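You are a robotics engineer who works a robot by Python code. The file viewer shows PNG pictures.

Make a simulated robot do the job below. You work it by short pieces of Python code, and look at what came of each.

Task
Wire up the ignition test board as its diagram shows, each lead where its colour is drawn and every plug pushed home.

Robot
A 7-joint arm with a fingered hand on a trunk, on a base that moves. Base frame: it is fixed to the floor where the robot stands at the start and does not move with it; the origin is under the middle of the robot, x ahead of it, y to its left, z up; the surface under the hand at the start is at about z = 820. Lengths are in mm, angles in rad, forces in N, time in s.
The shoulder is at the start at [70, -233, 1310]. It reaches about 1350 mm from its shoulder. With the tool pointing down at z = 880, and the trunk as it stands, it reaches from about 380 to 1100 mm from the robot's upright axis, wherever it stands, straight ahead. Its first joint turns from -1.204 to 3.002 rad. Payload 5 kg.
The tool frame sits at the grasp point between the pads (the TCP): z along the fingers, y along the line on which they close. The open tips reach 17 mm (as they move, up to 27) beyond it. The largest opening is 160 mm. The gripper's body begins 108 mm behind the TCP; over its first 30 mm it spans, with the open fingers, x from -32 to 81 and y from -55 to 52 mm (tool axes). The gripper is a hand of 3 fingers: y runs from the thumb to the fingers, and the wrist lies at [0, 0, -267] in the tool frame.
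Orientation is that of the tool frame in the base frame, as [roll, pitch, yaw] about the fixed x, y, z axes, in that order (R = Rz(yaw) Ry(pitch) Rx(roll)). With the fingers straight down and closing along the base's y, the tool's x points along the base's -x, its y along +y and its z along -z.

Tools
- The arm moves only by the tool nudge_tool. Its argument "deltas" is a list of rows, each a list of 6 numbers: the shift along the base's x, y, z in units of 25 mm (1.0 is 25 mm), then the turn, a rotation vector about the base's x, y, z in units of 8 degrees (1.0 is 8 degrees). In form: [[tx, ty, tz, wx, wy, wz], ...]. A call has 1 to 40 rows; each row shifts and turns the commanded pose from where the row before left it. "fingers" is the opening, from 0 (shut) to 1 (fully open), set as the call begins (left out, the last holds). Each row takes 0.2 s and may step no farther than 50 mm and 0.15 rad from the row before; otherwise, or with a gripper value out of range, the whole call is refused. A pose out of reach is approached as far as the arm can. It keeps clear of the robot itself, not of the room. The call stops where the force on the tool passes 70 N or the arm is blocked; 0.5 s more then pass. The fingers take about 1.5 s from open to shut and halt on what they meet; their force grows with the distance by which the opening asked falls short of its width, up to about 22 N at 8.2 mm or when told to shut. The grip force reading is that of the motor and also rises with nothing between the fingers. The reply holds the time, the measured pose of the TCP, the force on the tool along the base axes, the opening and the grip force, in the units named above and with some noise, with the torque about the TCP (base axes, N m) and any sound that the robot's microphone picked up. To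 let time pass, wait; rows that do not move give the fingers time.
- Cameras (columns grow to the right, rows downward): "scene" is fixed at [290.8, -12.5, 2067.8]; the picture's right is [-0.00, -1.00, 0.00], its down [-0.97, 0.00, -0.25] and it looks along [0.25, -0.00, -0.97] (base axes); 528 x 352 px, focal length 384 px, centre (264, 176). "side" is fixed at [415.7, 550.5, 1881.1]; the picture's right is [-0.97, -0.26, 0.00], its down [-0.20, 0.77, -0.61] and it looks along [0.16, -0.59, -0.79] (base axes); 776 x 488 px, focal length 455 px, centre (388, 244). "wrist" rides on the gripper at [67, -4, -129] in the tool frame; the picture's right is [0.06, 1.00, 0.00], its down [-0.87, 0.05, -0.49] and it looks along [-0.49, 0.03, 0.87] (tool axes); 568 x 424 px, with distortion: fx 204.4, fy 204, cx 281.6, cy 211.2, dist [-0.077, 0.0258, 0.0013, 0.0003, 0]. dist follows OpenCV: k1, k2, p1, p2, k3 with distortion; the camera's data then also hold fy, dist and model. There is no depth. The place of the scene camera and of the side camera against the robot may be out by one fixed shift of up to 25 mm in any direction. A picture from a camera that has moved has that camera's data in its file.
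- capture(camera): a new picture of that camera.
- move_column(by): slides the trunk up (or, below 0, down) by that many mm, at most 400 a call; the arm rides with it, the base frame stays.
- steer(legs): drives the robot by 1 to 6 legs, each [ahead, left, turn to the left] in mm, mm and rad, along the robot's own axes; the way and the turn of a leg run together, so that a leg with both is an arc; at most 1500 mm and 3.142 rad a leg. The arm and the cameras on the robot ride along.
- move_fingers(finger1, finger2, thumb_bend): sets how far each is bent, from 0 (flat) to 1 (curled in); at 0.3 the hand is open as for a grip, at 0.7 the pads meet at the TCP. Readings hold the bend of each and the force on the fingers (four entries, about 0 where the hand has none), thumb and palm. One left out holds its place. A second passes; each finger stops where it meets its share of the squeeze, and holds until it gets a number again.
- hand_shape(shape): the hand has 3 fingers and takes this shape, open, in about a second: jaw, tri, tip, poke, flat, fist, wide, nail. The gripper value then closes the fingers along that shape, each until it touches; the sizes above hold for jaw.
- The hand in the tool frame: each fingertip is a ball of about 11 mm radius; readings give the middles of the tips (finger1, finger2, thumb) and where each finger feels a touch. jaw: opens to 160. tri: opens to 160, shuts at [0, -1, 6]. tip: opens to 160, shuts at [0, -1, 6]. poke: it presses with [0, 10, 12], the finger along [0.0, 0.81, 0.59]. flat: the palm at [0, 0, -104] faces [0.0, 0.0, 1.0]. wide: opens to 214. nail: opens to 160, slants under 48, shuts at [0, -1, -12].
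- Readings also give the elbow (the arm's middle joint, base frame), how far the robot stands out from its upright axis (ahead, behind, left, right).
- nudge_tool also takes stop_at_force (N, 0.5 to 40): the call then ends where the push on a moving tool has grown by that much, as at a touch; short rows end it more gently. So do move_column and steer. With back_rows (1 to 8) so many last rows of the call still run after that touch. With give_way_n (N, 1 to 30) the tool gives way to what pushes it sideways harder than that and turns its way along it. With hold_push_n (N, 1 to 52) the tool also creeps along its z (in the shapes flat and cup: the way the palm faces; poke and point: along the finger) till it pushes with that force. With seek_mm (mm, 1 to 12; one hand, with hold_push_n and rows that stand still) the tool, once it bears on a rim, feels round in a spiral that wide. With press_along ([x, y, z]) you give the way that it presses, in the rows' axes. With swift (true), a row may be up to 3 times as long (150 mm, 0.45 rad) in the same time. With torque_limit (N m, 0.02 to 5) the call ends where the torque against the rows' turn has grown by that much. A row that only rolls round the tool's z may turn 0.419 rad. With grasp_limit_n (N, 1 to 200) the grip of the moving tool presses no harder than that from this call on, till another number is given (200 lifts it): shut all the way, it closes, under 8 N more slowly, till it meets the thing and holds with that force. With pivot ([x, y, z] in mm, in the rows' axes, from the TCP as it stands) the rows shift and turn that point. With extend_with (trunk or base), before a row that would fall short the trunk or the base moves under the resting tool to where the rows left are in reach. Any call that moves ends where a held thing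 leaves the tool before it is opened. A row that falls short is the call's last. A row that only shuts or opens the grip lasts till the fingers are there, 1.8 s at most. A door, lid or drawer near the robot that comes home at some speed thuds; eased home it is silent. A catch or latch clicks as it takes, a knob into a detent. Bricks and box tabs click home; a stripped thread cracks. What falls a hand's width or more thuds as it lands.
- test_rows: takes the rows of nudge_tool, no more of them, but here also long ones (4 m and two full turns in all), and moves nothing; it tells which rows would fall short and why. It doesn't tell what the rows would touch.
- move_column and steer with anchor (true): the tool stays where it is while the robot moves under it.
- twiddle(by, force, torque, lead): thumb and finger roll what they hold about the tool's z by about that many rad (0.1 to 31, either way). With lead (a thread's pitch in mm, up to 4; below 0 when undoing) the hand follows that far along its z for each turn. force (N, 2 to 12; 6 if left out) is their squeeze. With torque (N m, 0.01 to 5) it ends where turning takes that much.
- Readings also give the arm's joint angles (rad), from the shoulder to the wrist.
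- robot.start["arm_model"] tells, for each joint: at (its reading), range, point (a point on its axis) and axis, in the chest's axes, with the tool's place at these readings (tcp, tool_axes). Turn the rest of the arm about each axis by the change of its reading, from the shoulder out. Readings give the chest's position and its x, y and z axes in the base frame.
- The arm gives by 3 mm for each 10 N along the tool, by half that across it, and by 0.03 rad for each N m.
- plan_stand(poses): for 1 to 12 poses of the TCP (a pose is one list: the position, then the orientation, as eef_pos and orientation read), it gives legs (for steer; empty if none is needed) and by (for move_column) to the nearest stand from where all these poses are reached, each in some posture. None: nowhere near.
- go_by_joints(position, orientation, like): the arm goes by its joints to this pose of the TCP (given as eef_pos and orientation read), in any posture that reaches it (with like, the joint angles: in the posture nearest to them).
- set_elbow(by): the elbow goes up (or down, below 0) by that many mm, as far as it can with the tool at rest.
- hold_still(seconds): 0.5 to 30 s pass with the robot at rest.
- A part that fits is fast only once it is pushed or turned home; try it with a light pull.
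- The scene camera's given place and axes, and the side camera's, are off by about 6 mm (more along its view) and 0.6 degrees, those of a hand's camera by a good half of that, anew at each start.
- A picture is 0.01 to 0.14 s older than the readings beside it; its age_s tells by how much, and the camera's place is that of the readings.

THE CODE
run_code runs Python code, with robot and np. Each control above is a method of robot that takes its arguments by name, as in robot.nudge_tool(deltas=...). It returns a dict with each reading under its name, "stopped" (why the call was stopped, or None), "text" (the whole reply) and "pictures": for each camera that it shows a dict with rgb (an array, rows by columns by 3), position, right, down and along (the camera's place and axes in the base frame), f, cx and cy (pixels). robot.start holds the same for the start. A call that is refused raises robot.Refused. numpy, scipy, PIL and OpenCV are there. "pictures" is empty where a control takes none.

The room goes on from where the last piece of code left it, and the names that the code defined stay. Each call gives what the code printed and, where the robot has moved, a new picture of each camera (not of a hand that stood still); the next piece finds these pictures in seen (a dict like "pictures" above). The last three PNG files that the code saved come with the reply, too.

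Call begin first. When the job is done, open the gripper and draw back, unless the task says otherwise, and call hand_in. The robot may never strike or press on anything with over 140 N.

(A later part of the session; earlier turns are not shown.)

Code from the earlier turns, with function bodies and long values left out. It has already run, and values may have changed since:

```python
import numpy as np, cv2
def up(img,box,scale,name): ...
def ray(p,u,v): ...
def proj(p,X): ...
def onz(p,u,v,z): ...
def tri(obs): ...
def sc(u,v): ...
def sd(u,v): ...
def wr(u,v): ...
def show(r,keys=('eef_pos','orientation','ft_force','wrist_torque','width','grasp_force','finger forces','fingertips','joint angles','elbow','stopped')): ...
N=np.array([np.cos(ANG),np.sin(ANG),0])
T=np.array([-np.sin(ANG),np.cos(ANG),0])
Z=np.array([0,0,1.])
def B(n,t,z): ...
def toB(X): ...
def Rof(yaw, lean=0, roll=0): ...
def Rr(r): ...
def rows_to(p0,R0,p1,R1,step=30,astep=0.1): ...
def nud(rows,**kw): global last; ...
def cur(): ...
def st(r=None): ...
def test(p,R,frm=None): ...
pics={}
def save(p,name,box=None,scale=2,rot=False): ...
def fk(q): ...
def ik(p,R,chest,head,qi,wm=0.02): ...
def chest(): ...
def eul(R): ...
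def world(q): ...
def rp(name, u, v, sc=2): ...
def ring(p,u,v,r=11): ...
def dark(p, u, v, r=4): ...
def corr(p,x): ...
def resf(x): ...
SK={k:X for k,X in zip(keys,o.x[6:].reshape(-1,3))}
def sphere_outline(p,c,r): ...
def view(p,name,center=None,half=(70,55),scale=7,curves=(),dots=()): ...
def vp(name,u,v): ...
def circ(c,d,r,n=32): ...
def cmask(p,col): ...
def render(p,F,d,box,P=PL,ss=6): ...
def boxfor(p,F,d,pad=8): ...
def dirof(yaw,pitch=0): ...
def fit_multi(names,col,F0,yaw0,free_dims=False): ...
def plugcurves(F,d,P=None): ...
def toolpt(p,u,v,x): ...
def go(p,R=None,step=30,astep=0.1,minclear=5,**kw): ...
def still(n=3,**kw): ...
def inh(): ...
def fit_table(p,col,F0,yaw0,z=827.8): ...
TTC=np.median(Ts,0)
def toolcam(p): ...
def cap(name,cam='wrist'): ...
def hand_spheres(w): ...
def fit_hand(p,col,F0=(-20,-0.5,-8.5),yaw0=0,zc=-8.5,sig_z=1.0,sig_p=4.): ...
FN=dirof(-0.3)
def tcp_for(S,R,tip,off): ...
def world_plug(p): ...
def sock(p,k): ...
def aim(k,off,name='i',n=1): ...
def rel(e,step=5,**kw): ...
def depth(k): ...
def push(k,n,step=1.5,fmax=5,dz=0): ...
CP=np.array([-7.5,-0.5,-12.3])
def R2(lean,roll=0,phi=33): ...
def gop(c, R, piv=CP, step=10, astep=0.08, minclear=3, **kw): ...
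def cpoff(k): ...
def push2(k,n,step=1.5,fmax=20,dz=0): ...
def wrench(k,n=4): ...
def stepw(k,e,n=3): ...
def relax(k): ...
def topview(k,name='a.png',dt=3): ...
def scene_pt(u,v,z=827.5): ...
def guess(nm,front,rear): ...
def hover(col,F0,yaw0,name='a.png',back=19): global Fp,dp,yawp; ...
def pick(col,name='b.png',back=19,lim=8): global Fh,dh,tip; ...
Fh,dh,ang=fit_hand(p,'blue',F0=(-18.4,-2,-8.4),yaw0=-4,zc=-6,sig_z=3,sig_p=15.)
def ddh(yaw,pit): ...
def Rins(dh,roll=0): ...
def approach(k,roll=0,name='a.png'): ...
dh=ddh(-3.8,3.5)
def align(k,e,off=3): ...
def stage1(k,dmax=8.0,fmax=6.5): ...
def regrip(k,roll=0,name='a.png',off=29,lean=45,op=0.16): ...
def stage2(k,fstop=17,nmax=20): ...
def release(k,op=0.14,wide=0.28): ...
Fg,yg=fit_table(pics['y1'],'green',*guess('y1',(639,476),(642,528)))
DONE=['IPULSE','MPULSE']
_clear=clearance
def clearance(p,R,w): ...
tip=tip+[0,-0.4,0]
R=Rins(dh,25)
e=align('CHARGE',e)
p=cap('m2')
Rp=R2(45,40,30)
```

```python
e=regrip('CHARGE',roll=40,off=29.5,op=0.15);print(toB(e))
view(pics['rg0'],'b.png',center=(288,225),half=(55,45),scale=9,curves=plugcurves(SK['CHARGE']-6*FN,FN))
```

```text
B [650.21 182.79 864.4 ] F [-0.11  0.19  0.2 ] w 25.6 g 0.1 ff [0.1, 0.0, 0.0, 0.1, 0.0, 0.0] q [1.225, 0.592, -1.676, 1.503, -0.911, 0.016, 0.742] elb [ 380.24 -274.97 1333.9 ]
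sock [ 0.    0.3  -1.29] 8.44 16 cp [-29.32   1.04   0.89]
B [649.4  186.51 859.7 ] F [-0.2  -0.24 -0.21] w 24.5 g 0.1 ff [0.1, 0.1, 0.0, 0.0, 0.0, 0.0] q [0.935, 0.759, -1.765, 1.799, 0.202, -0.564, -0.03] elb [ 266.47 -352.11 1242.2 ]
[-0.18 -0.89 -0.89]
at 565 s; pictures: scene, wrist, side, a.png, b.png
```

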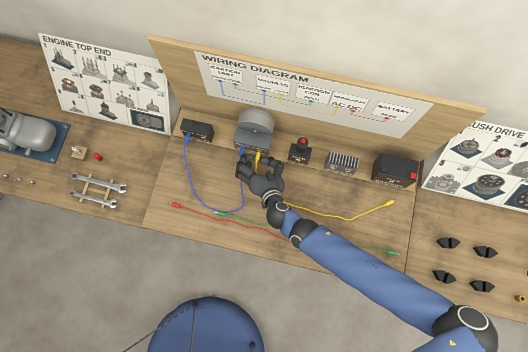

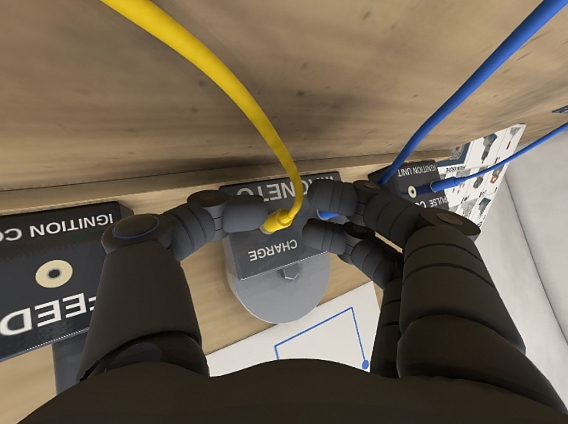

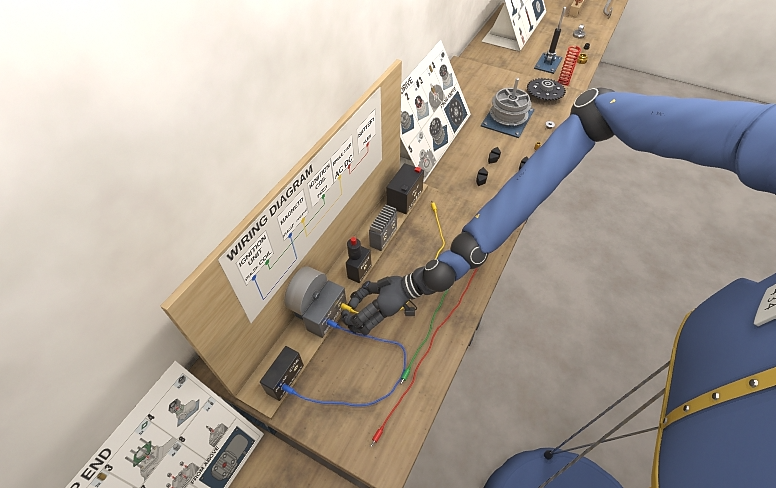

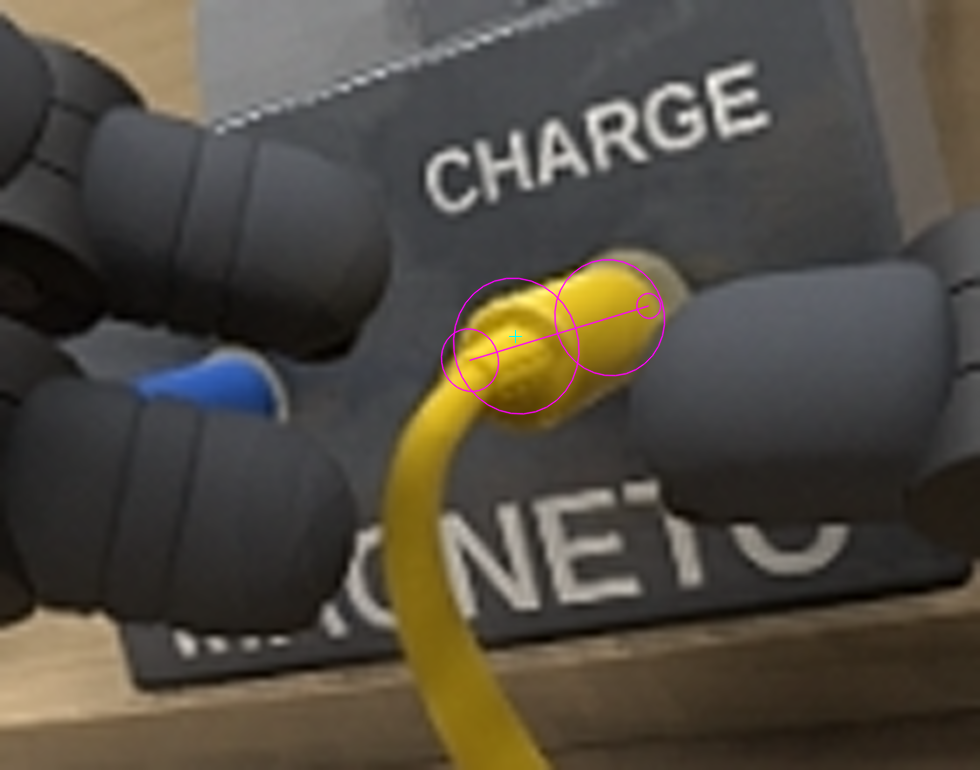

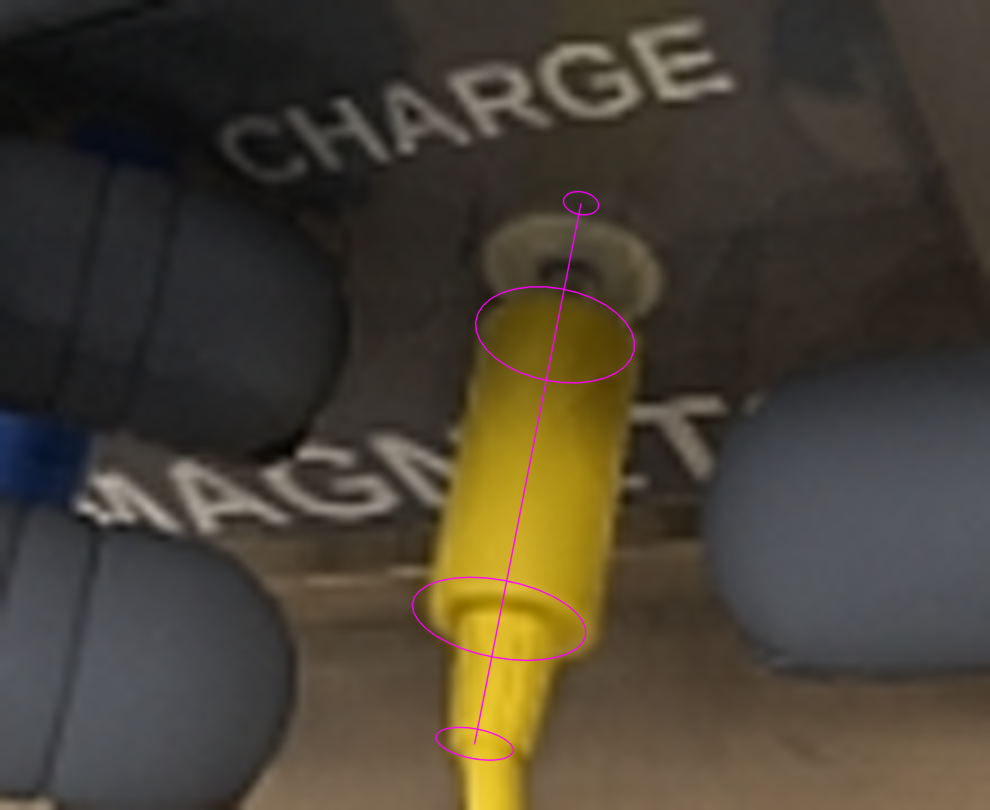

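```python
rel(-1.2*T-1.5*Z);still(2)
stage2('CHARGE')
p=cap('k3');S=SK['CHARGE'];view(p,'a.png',center=(288,215),half=(70,55),scale=7,curves=plugcurves(S,FN),dots=[p['tcp']+p['R']@CP])
```

```text
{'width': 0.0, 'grasp_force': 16.2, 'finger forces': [0.1, 12.1, 0.0, 0.1, 14.0, 0.0], 'fingertips': [[14.6, 1.4, -15.3], [-14.7, 12.1, -11.9], [0.2, -12.4, -12.2]], 'touch': [None, [-10.5, 6.3, -10.5], [-4.9, -4.8, -7.9]], 'ft_force': [0.8, -2.0, -1.1]}
cp [-28.07  -0.56  -1.31] F [ 0.55 -0.94  0.28] M [-12.  26.  23.] ff [0.0, 12.4] 14.1 []
cp [-27.97  -0.55  -1.32] F [ 0.14 -1.14  0.03] M [ 5. 19.  6.] ff [0.0, 12.4] 14.2 []
cp [-27.97  -0.55  -1.32] F [ 0.47 -1.09  0.14] M [-23.  11.  23.] ff [0.0, 12.4] 14.2 []
cp [-29.18  -1.45  -2.01] F [-2.18  0.82 -0.33] M [  3. -11. -24.] ff [0.0, 13.7] 15.0 []
cp [-28.98  -1.4   -1.81] F [-4.64  0.25  0.14] M [-14.  60. -20.] ff [0.0, 14.2] 16.4 []
cp [-27.93  -0.83  -2.02] F [-6.54 -0.11  0.03] M [ 8. 36. 43.] ff [0.0, 14.3] 15.5 []
cp [-26.96  -0.91  -2.52] F [-7.15 -0.44 -0.03] M [-3. 30.  9.] ff [0.0, 14.8] 17.0 []
cp [-27.13  -0.14  -1.82] F [-8.2  -0.17 -0.23] M [-5. 54. 59.] ff [0.0, 15.1] 18.1 []
cp [-26.9    0.11  -1.82] F [-8.98 -1.28  0.2 ] M [12. 78. 91.] ff [0.0, 15.2] 18.4 []
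cp [-25.27  -0.19  -0.91] F [-11.24  -0.6   -0.07] M [-8. 61. 67.] ff [0.0, 15.5] 19.1 []
cp [-23.99  -1.63  -1.81] F [-12.87  -0.8    0.02] M [ -2. 104.  32.] ff [0.0, 15.9] 19.8 []
cp [-20.68  -0.82  -2.41] F [-8.83  0.35  0.18] M [ 9. 58. 15.] ff [0.0, 15.2] 19.2 []
cp [-21.29  -0.45  -2.51] F [-9.68 -0.13  0.05] M [10. 56. 43.] ff [0.0, 15.3] 19.9 []
cp [-21.07  -0.5   -2.51] F [-11.89  -0.33   0.1 ] M [12. 91. 44.] ff [0.0, 16.1] 20.3 []
cp [-21.05  -0.6   -2.51] F [-11.87  -0.09   0.04] M [-2. 75. 23.] ff [0.0, 15.9] 20.3 []
cp [-20.36  -1.04  -2.12] F [-14.84  -0.36  -0.08] M [-0. 87. 53.] ff [0.0, 16.7] 20.8 []
cp [-19.75  -1.4   -2.41] F [-17.13   0.48  -0.14] M [-10.  88.  42.] ff [0.0, 17.4] 20.9 []
travel 8.221963967597237
at 597 s; pictures: scene, wrist, side, a.png
```

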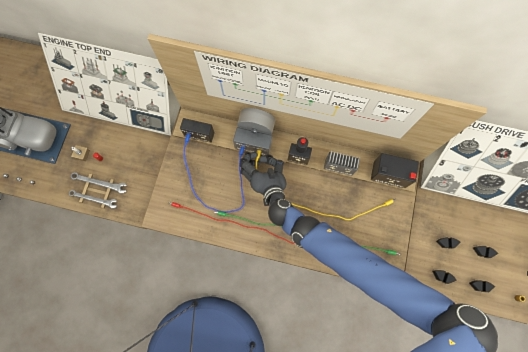

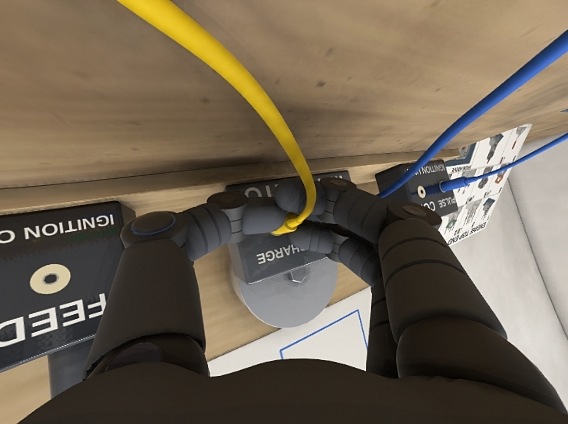

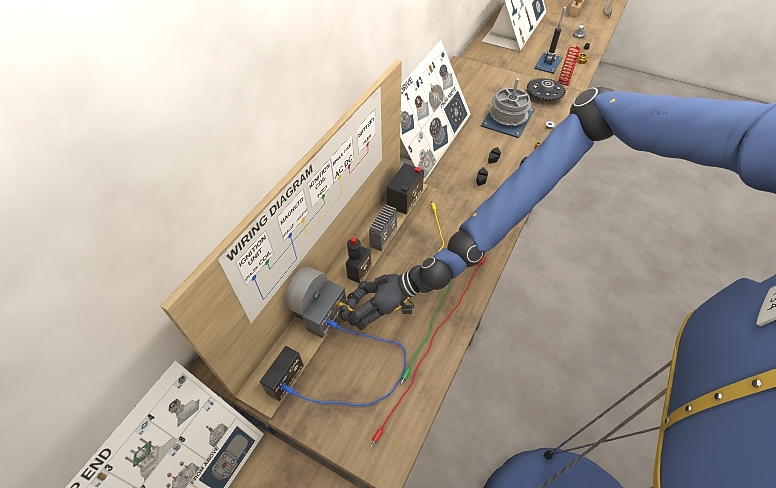

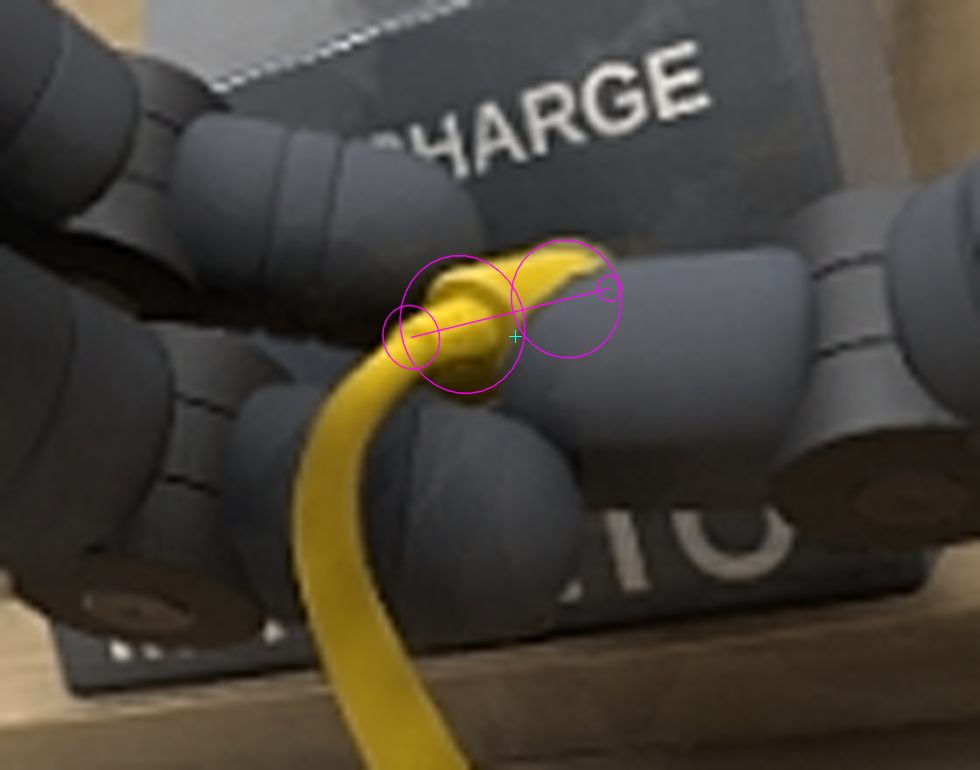

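```python
def release(k,roll=0,op=0.14,wide=0.22):
    relax(k)
    still(6,fingers=op);st()
    rel(-16*FN,step=6,stop_at_force=4);still(3,fingers=wide)
    a=np.radians(roll);up_=np.cos(a)*Z-np.sin(a)*T;lf=np.cos(a)*T+np.sin(a)*Z
    rel(-5*N+3*lf+35*up_,step=10,stop_at_force=4);rel(35*Z,step=12,stop_at_force=4);st()
release('CHARGE',40);DONE.append('CHARGE')
topview('CHARGE')
```

```text
cp [-20.42  -1.26  -2.02] F [-8.76 -0.76  0.27] M [43. 42. 48.] ff [0.0, 14.9] 18.9 []
cp [-20.53  -1.1   -1.22] F [-3.12  0.2   0.7 ] M [38. 13. 72.] ff [0.0, 14.7] 17.5 []
cp [-21.6   -1.38  -1.03] F [-2.07 -0.73  0.6 ] M [ 5. -8. 46.] ff [0.1, 14.6] 17.2 []
cp [-21.87  -1.52  -1.11] F [0.33 0.64 1.85] M [ 5. 85. 45.] ff [0.0, 14.5] 15.7 []
B [656.91 183.6  857.7 ] F [0.15 0.04 0.33] w 22.2 g 0.1 ff [0.0, 0.1, 0.0, 0.0, 0.0, 0.0] q [0.939, 0.756, -1.765, 1.782, 0.195, -0.548, -0.023] elb [ 268.89 -349.77 1244.1 ]
B [636.14 162.79 922.3 ] F [0.44 0.73 0.7 ] w 33.0 g 0.0 ff [0.0, 0.1, 0.0, 0.1, 0.1, 0.0] q [0.991, 0.848, -1.751, 1.932, 0.136, -0.607, 0.007] elb [ 254.13 -388.88 1284.4 ]
B [598.54 181.52 895.6 ] F [ 0.07 -0.09 -0.05] w 33.0 g 0.1 ff [0.0, 0.1, 0.0, 0.0, 0.0, 0.1] q [1.587, 0.337, -2.152, 1.648, -0.993, -0.033, -1.765] elb [ 469.71 -152.19 1492.6 ]
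at 623 s; pictures: scene, wrist, side, a.png
```

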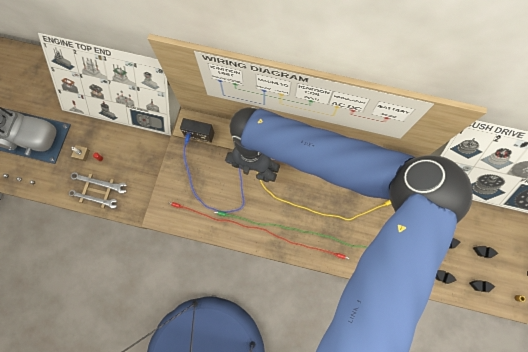

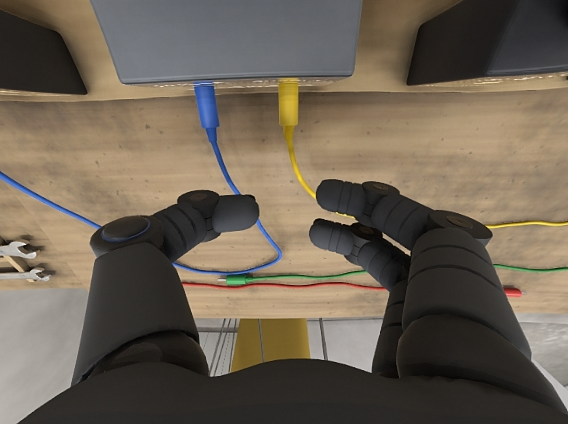

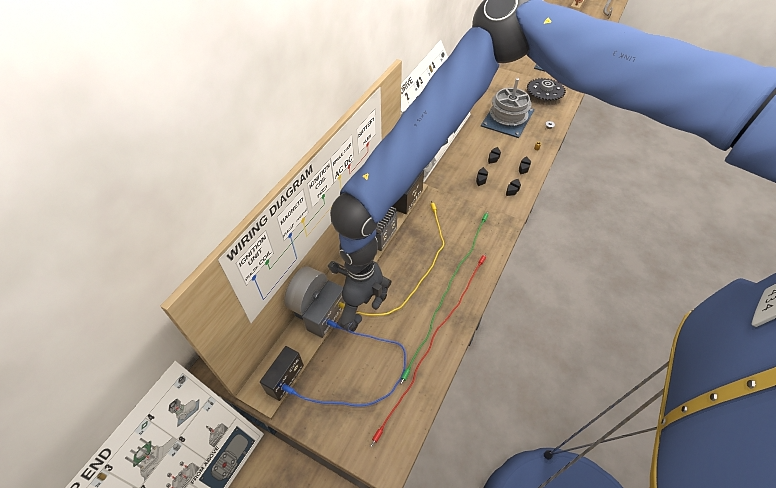

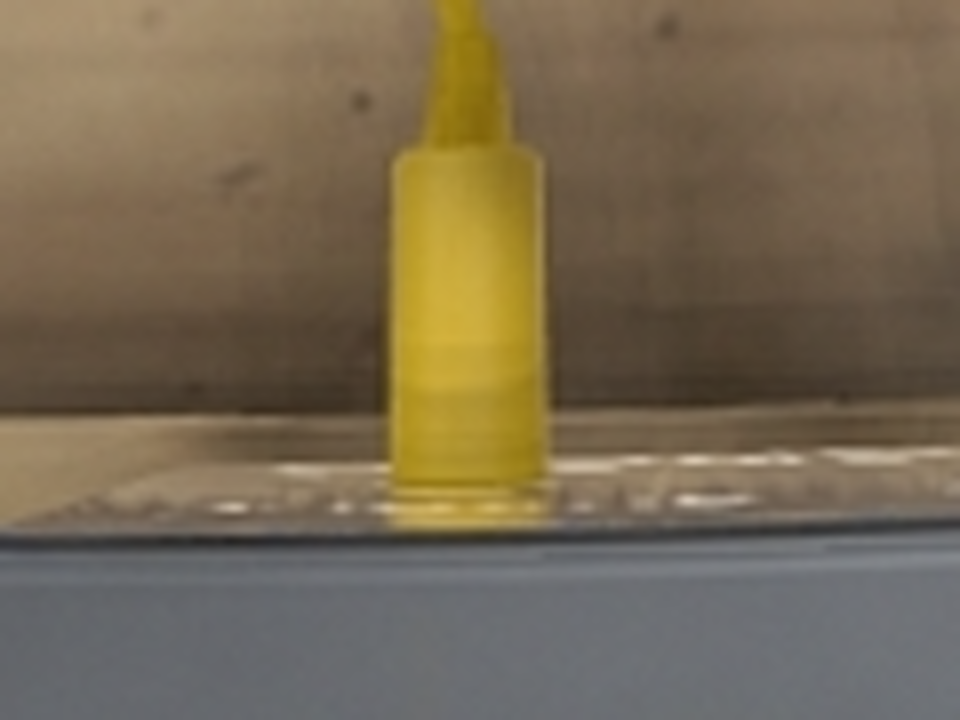

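```python
go(B(560,180,980),Rof(175,0));go(B(520,0,980),Rof(30,0));go(B(470,-280,960),Rof(-90,0),fingers=0.16)
go(B(458,-305,905),Rof(-90,0));still(3);st()
p=cap('gr1');save(p,'c.png',rot=True)
pS=cap('sc1','scene');save(pS,'b.png',box=(160,120,440,290),scale=4)
hover('green',Fg,yg,back=19.5)
```

```text
B [ 455.36 -303.59  906.8 ] F [ 0.06 -0.34  0.22] w 25.2 g 0.1 ff [0.0, 0.1, 0.0, 0.1, 0.1, 0.1] q [1.393, 1.239, -1.873, 1.838, -1.126, -0.182, 2.131] elb [ 135.79 -508.92 1457.6 ]
far [ 456.38 -325.    827.8 ] -90.34632139072235
near [ 458.18 -324.7   827.8 ] -90.21904416777834
B [ 455.45 -304.39  844.8 ] F [0.   0.32 0.37] w 25.2 g 0.1 ff [0.0, 0.1, 0.0, 0.1, 0.1, 0.0] q [1.332, 1.194, -1.923, 1.77, -1.023, -0.201, 2.11] elb [ 153.68 -498.69 1435.4 ]
at 640 s; pictures: scene, wrist, side, c.png, b.png, a.png
```

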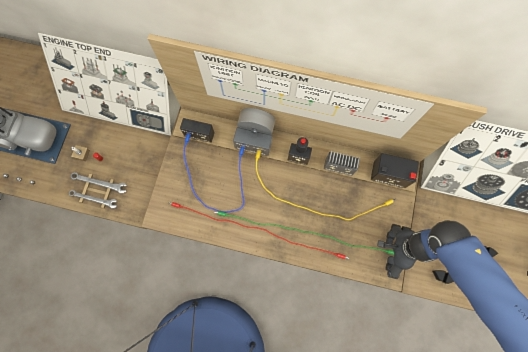

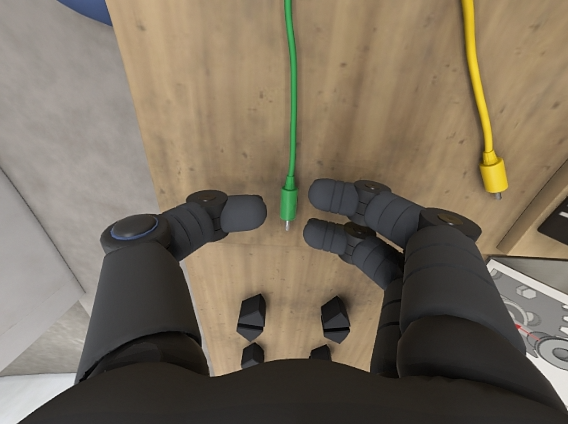

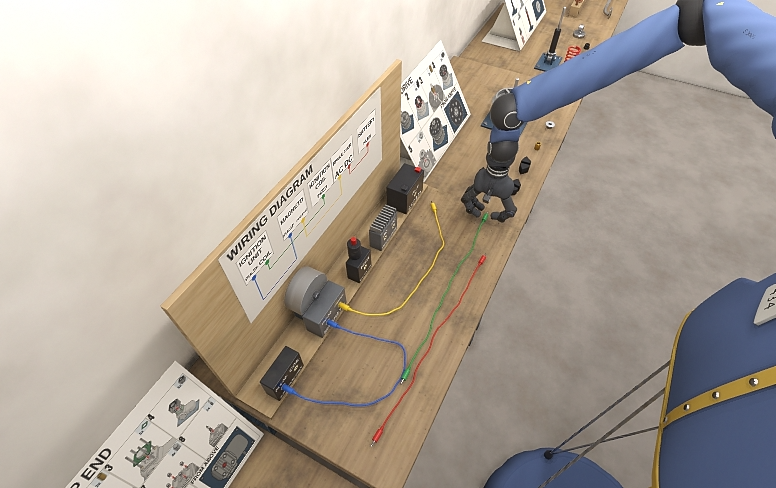

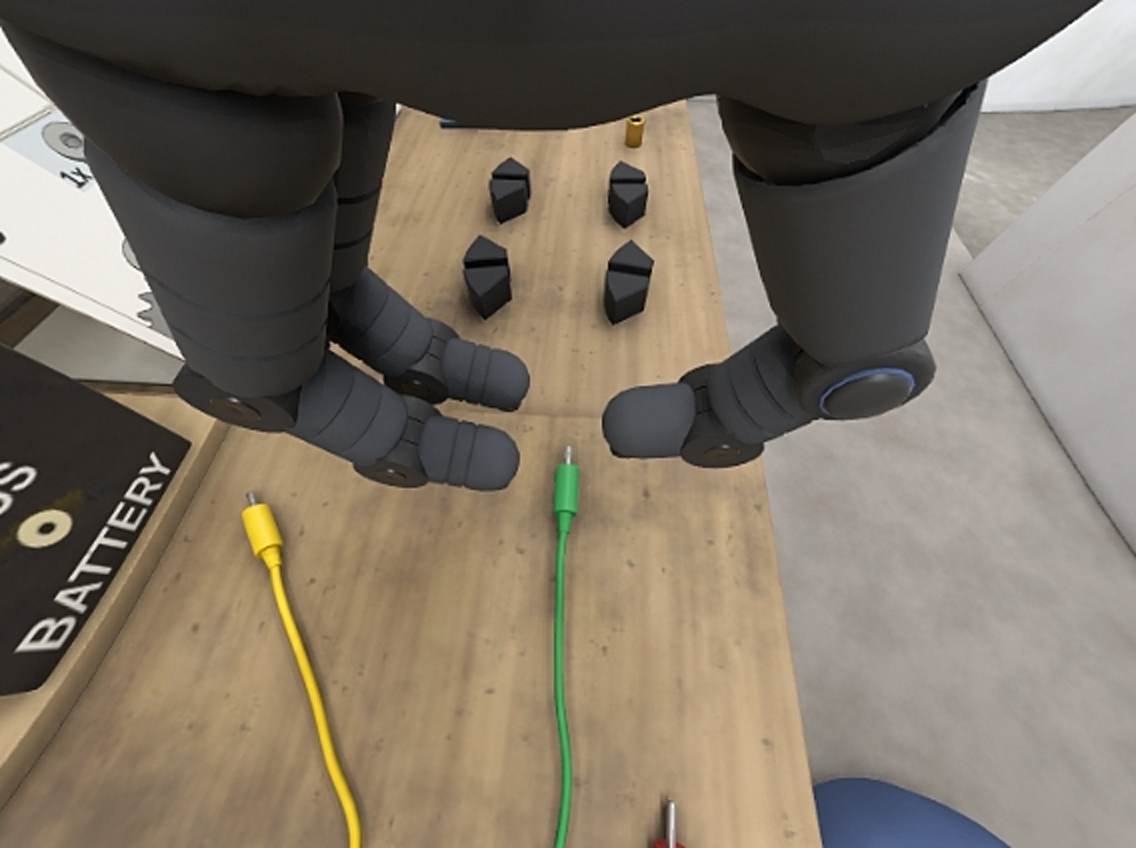

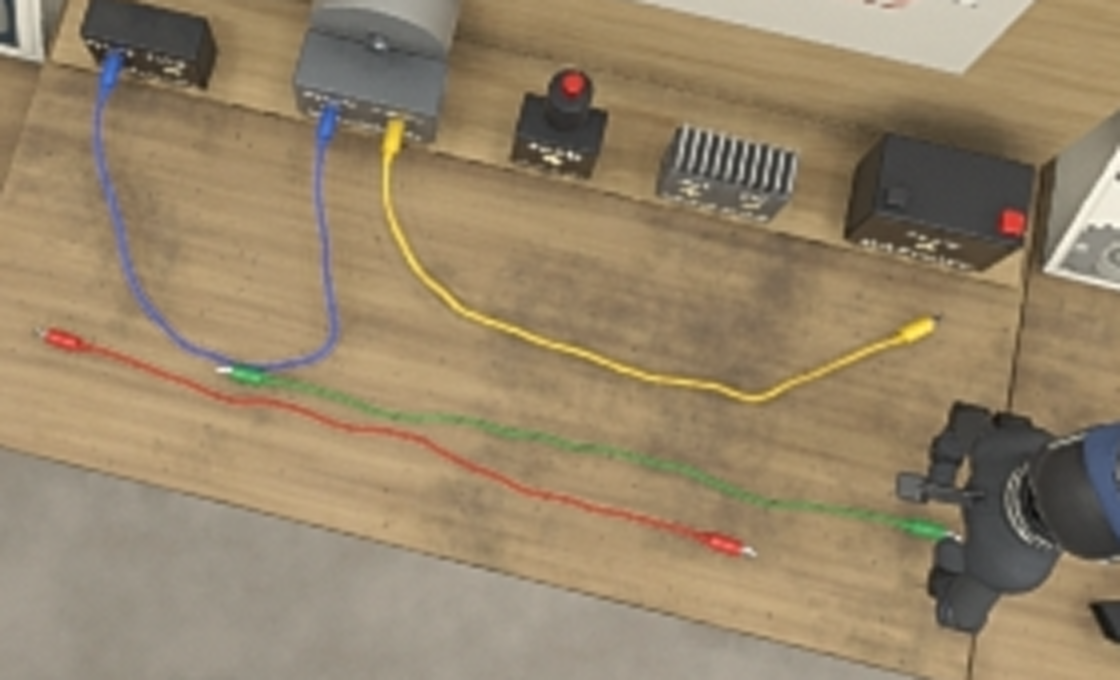

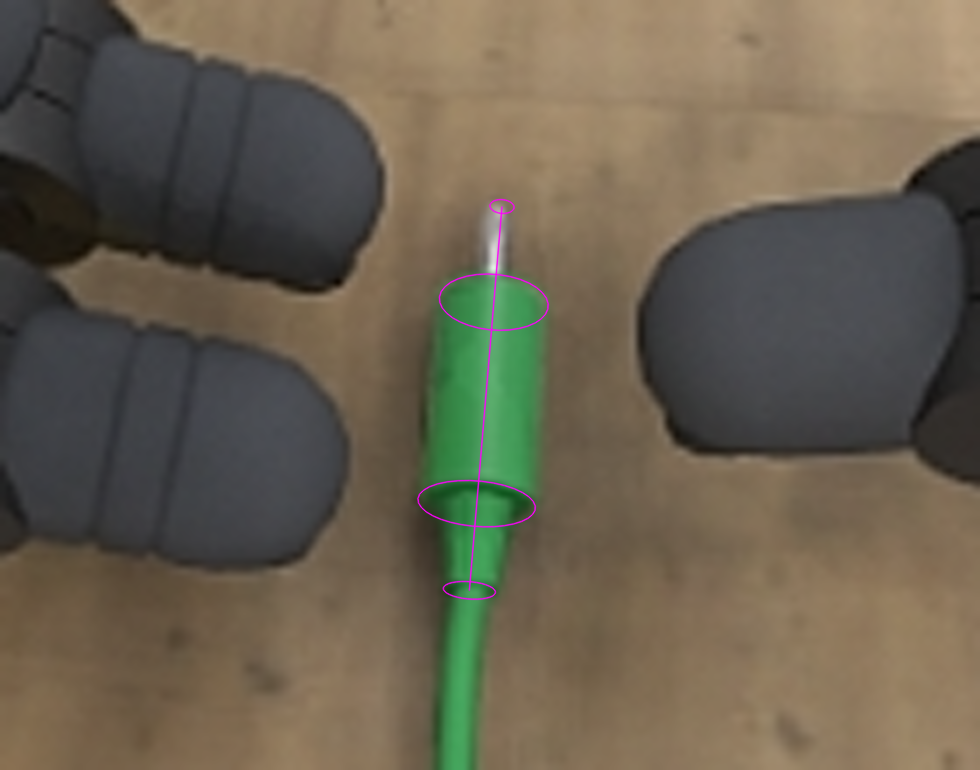

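```python
pick('green',lim=10,back=19.5,name='c.png')
go(B(520,-330,865),Rof(-85),step=12,stop_at_force=6)
go(B(565,-380,875),Rof(-80),step=12,stop_at_force=6)
go(B(580,-460,875),Rof(-75),step=12,stop_at_force=6);st();inh()
pS=cap('sc1','scene');save(pS,'a.png',box=(160,120,440,290),scale=4)
```

```text
B [ 459.19 -304.1   827.8 ] F [-0.29  0.34  0.9 ] w 25.2 g 0.0 ff [0.1, 0.1, 0.0, 0.0, 0.0, 0.0] q [1.328, 1.175, -1.951, 1.742, -0.988, -0.197, 2.101] elb [ 160.14 -497.32 1429.5 ]
STOPPED: stopped in row 8: the force on the tool changed by as much as was asked; the commanded pose now lies on the row's line, as far along as the tool got
B [ 459.15 -306.89  819.8 ] F [0.19 0.05 0.1 ] w 25.2 g 0.0 ff [0.1, 0.1, 0.1, 0.0, 0.1, 0.0] q [1.312, 1.168, -1.95, 1.73, -0.976, -0.199, 2.096] elb [ 164.7  -492.81 1423.1 ]
{'width': 5.5, 'grasp_force': 6.0, 'finger forces': [1.9, 4.8, 0.0, 0.1, 5.3, 0.0], 'fingertips': [[15.1, 11.0, -11.9], [-15.1, 12.7, -12.2], [0.3, -16.1, -12.4]], 'touch': [[15.4, 3.0, -9.2], [-14.5, 6.0, -8.0], [-1.3, -7.8, -8.8]], 'ft_force': [0.3, 0.5, 2.5]}
{'width': 4.0, 'grasp_force': 10.5, 'finger forces': [2.9, 4.9, 0.0, 0.0, 8.1, 0.0], 'fingertips': [[15.1, 11.0, -11.9], [-14.8, 11.5, -11.8], [-0.4, -16.1, -13.5]], 'touch': [[14.5, 2.9, -7.4], [-14.4, 4.0, -9.4], [-1.3, -7.6, -8.1]], 'ft_force': [0.1, 0.3, -1.0]}
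[-19.37  -2.36  -8.42] (np.float64(-4.7), np.float64(-0.1)) tip [-33.33  -3.52  -8.39]
B [ 578.66 -458.09  874.4 ] F [ 0.78  0.19 -1.2 ] w 3.9 g 9.7 ff [2.6, 4.4, 0.0, 0.0, 7.4, 0.1] q [1.407, 1.103, -1.934, 1.299, -1.056, 0.051, 1.527] elb [ 199.83 -474.37 1448.9 ]
{'width': 3.9, 'grasp_force': 9.7, 'finger forces': [2.6, 4.4, 0.0, 0.0, 7.4, 0.1], 'fingertips': [[15.3, 10.5, -11.8], [-14.8, 11.5, -11.8], [-0.4, -16.1, -13.5]], 'touch': [[15.4, 3.0, -8.1], [-14.5, 4.2, -10.1], [-1.8, -6.7, -8.8]], 'ft_force': [0.8, 0.0, -1.2]}
at 659 s; pictures: scene, wrist, side, c.png, a.png
```

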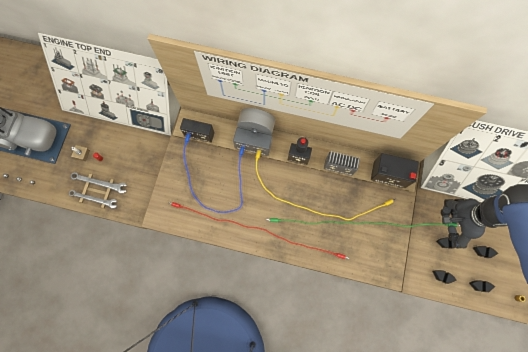

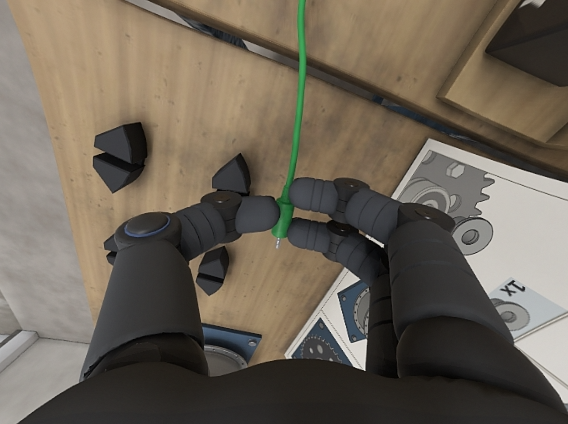

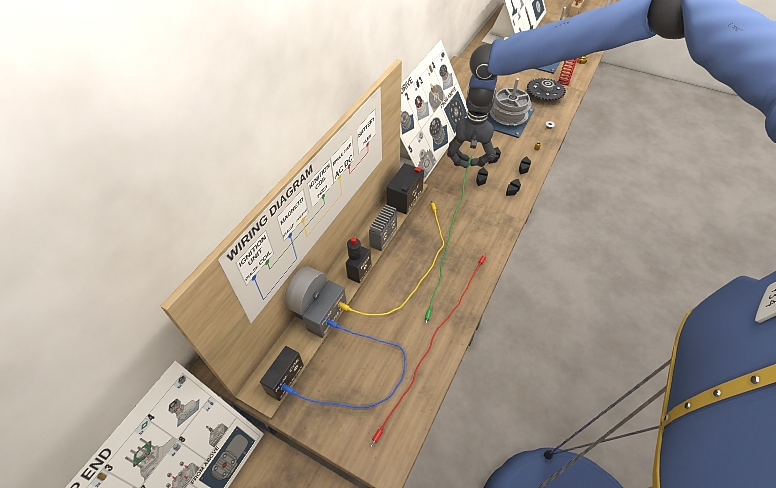

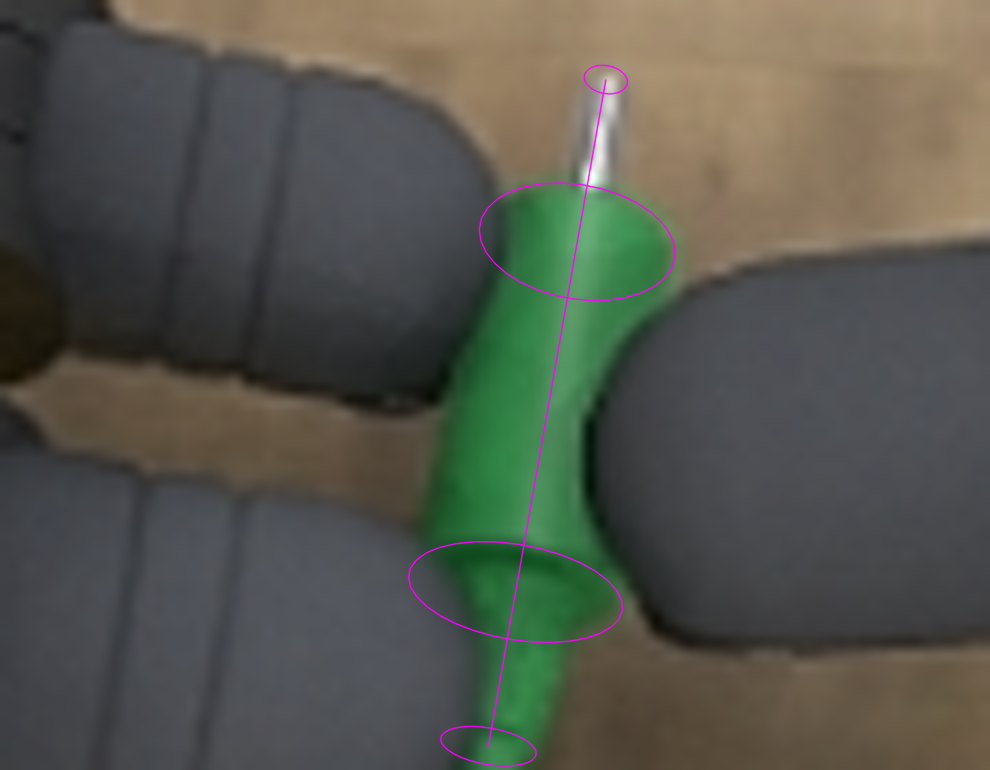

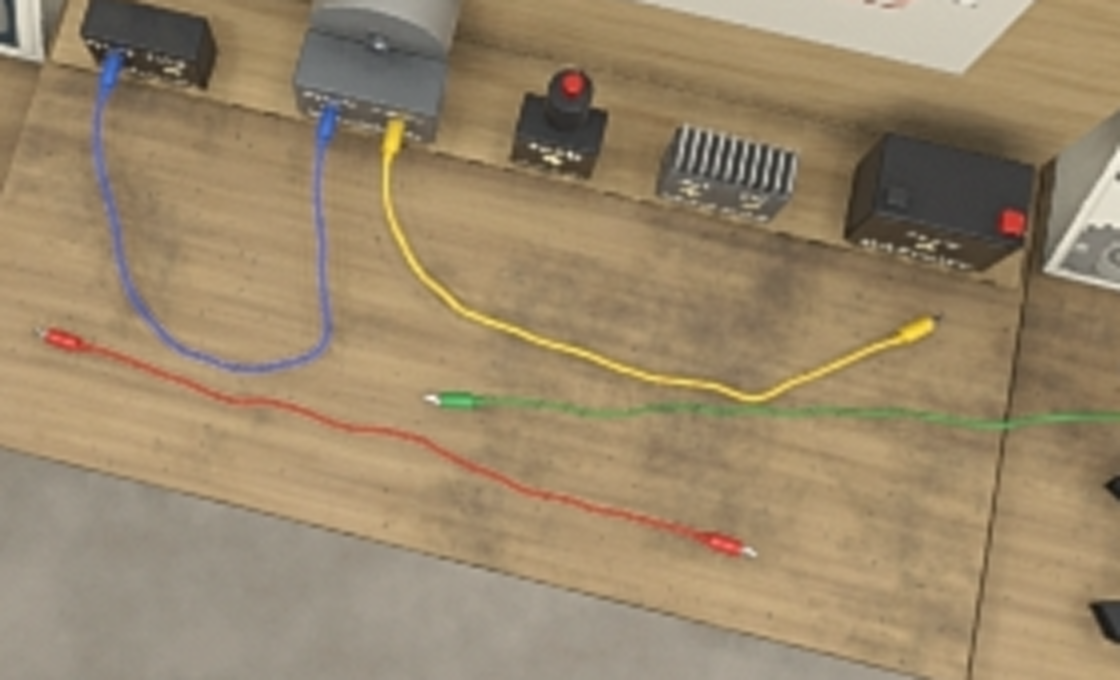

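```python
go(B(565,-435,885),Rof(-5),step=12,astep=0.06,stop_at_force=6)
go(B(548,-315,848),Rof(0),step=10,astep=0.06,stop_at_force=6);st();inh()
pS=cap('sc2','scene');save(pS,'b.png',box=(160,120,440,290),scale=4)
```

```text
B [ 547.11 -316.01  847.4 ] F [-0.02  0.51 -0.5 ] w 3.3 g 9.8 ff [3.7, 4.4, 0.0, 0.0, 7.6, 0.1] q [1.482, 1.049, -2.101, 1.574, -0.96, -0.059, 0.515] elb [ 230.47 -461.14 1459.  ]
{'width': 3.3, 'grasp_force': 9.8, 'finger forces': [3.7, 4.4, 0.0, 0.0, 7.6, 0.1], 'fingertips': [[15.3, 10.5, -11.8], [-14.9, 11.0, -11.6], [-0.4, -15.1, -12.5]], 'touch': [[14.0, 3.4, -3.8], [-15.1, 4.0, -8.8], [-0.8, -6.5, -9.5]], 'ft_force': [0.1, 0.5, -0.5]}
at 673 s; pictures: scene, wrist, side, b.png
```

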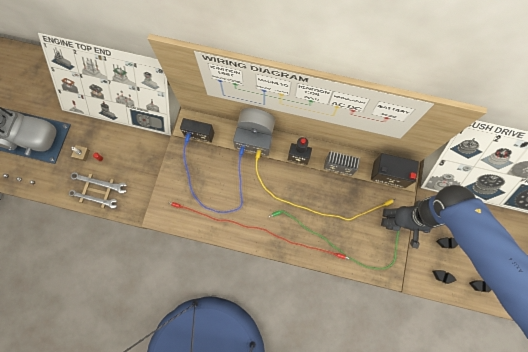

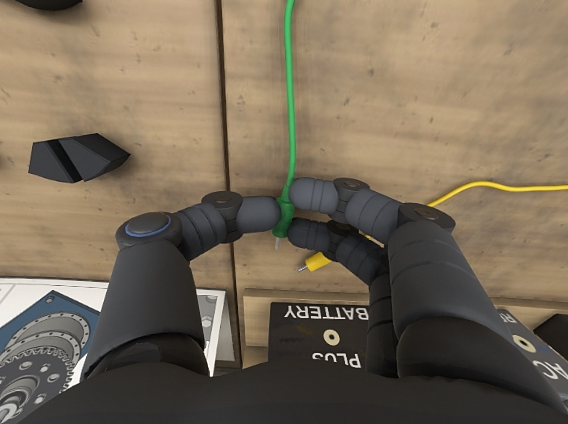

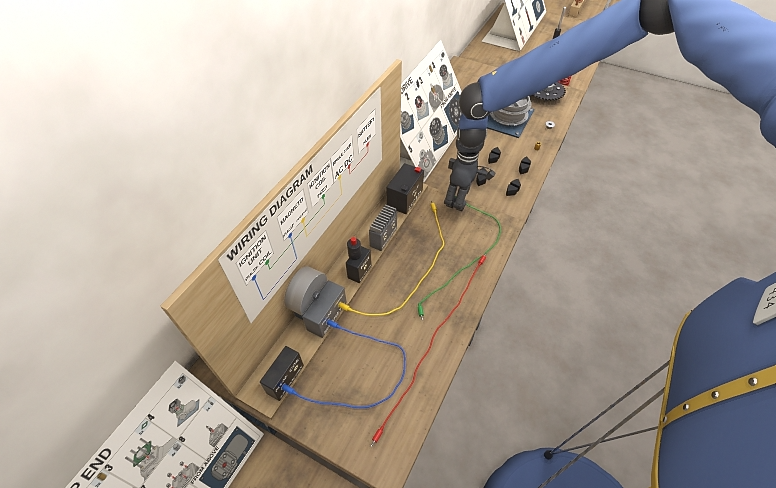

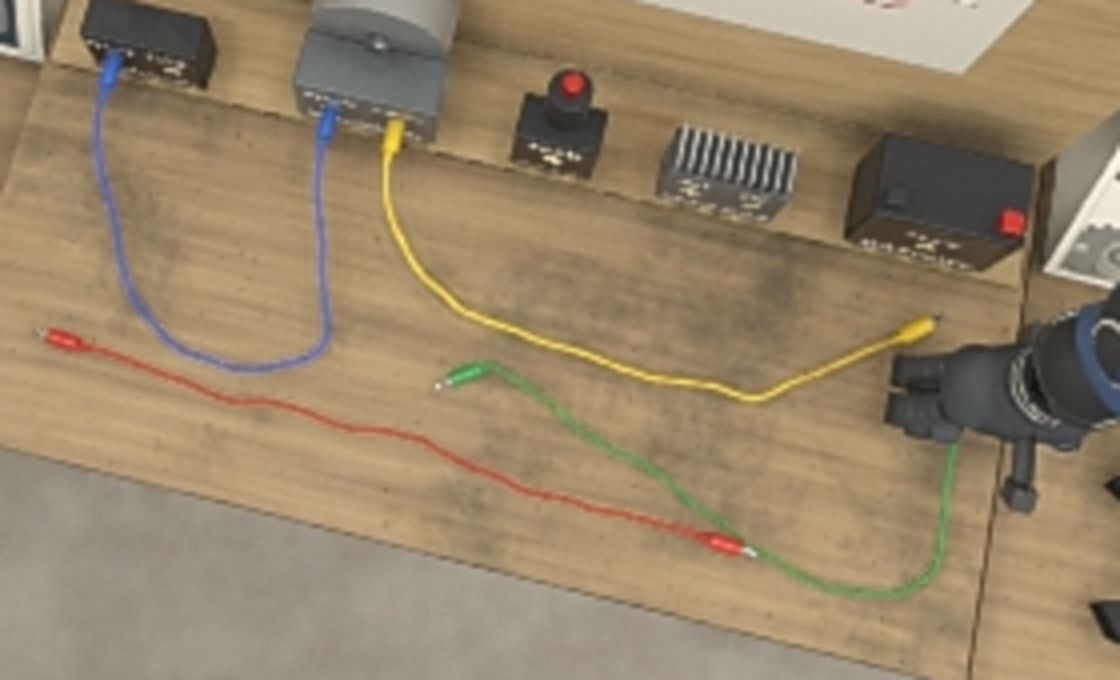

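```python
go(B(548,-312,829),Rof(0),step=6,stop_at_force=4);st()
nud([[0,0,-1.5/25,0,0,0]]*9,stop_at_force=3);st();rel(1.0*Z)
still(6,fingers=0.18)
rel(70*Z,step=12);st()
go(B(540,-150,960),Rof(20));go(B(503,70,920),Rof(125),fingers=0.15);still(3)
p=cap('gl');save(p,'a.png',rot=True);st()
```

```text
B [ 549.8  -312.27  828.3 ] F [-0.09  0.39 -0.2 ] w 3.2 g 10.0 ff [3.9, 4.6, 0.0, 0.0, 7.8, 0.1] q [1.471, 1.023, -2.124, 1.548, -0.937, -0.045, 0.518] elb [ 236.49 -452.88 1449.  ]
STOPPED: stopped in row 7: the force on the tool changed by as much as was asked; the commanded pose now lies on the row's line, as far along as the tool got
B [ 549.78 -311.76  821.8 ] F [-0.85  0.1  -0.3 ] w 3.3 g 10.1 ff [4.1, 4.6, 0.0, 0.0, 8.4, 0.0] q [1.457, 1.018, -2.121, 1.539, -0.929, -0.049, 0.517] elb [ 239.28 -452.09 1446.1 ]
B [ 548.88 -312.29  891.9 ] F [-1.09  0.25  0.9 ] w 28.3 g 0.0 ff [0.0, 0.1, 0.0, 0.1, 0.0, 0.0] q [1.566, 1.068, -2.119, 1.627, -1.023, -0.04, 0.541] elb [ 222.67 -467.57 1479.7 ]
B [503.48  69.01 921.8 ] F [ 0.1  -0.27 -0.08] w 23.5 g 0.0 ff [0.0, 0.1, 0.0, 0.1, 0.0, 0.0] q [1.635, 0.576, -2.187, 1.943, -1.014, -0.155, -0.883] elb [ 410.81 -273.69 1516.  ]
at 690 s; pictures: scene, wrist, side, a.png
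```

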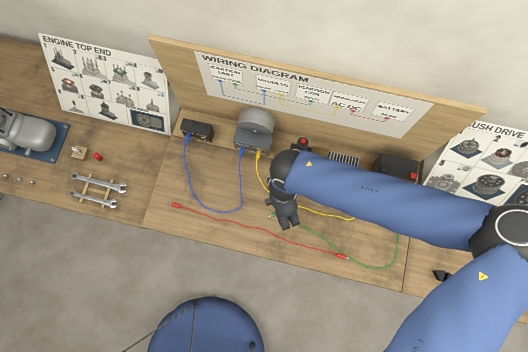

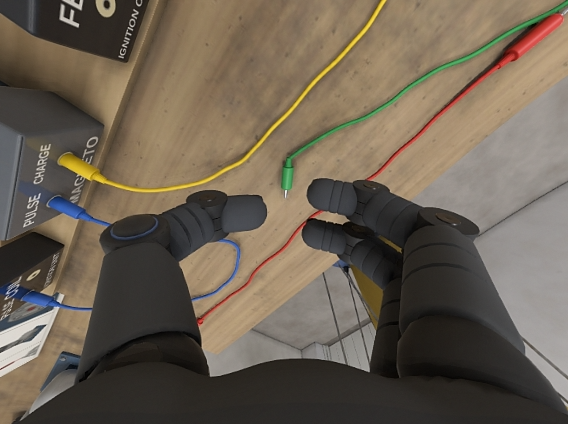

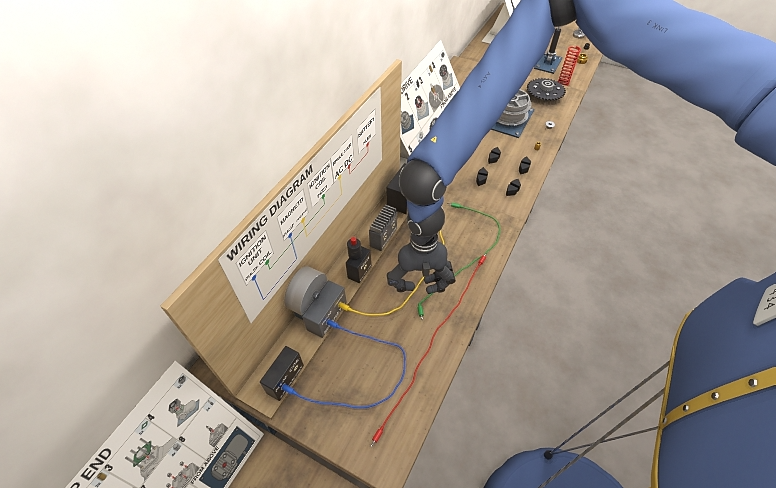

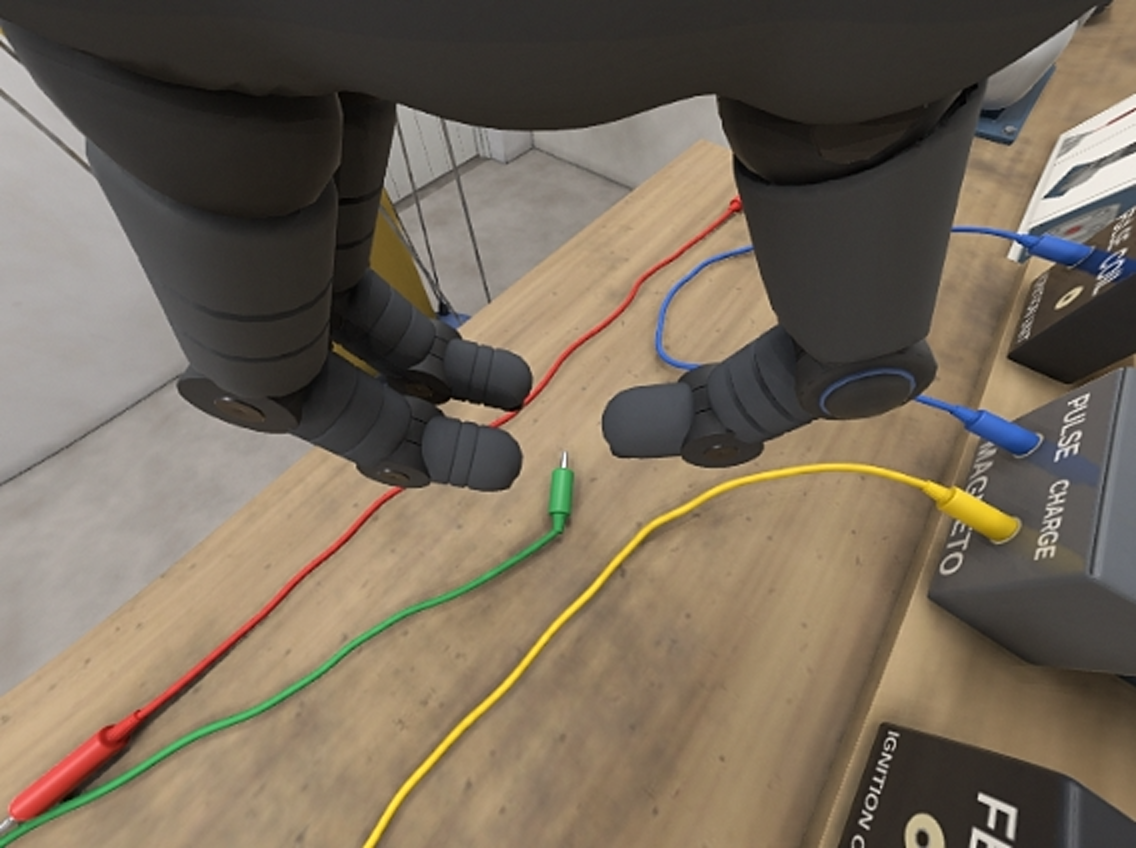

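```python
F0,y0=guess('gl',(563,470),(560,513))
hover('green',F0,y0,back=18.5)
pick('green',lim=10,back=18.5)
```

```text
far [485.66  88.36 827.8 ] 122.42933794187363
near [483.7   88.89 827.8 ] 122.84471835877063
B [495.8   70.94 846.2 ] F [ 0.33 -0.02 -0.05] w 23.5 g 0.0 ff [0.0, 0.0, 0.0, 0.0, 0.1, 0.1] q [1.48, 0.572, -2.143, 1.852, -0.993, -0.239, -0.911] elb [ 410.78 -270.2  1446.2 ]
B [495.24  74.1  827.5 ] F [ 0.    0.41 -0.4 ] w 23.5 g 0.1 ff [0.0, 0.1, 0.0, 0.1, 0.0, 0.0] q [1.456, 0.564, -2.147, 1.833, -0.972, -0.258, -0.932] elb [ 413.01 -265.85 1431.7 ]
STOPPED: stopped in row 8: the force on the tool changed by as much as was asked; the commanded pose now lies on the row's line, as far along as the tool got
B [494.59  74.66 817.8 ] F [-0.65  0.97  0.7 ] w 24.3 g 0.1 ff [0.4, 0.4, 0.0, 0.0, 0.1, 0.1] q [1.443, 0.56, -2.149, 1.82, -0.963, -0.262, -0.941] elb [ 409.49 -261.97 1426.4 ]
{'width': 6.3, 'grasp_force': 5.7, 'finger forces': [1.7, 4.7, 0.0, 0.0, 5.7, 0.1], 'fingertips': [[14.7, 12.1, -11.8], [-14.9, 11.6, -11.7], [-0.1, -16.0, -14.2]], 'touch': [[13.8, 3.6, -9.0], [-14.5, 7.0, -6.4], [-0.9, -8.2, -10.6]], 'ft_force': [-0.5, -0.1, 3.1]}
{'width': 4.9, 'grasp_force': 10.0, 'finger forces': [3.5, 4.1, 0.1, 0.0, 7.9, 0.1], 'fingertips': [[14.5, 10.7, -12.4], [-15.5, 12.6, -11.2], [-0.7, -15.9, -14.4]], 'touch': [[14.4, 3.0, -8.9], [-15.6, 4.3, -9.0], [-0.7, -7.4, -10.0]], 'ft_force': [-0.9, 0.6, 0.1]}
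[-16.87  -2.29  -8.43] (np.float64(-5.9), np.float64(-0.1)) tip [-30.8   -3.73  -8.4 ]
at 702 s; pictures: scene, wrist, side, a.png, b.png
```

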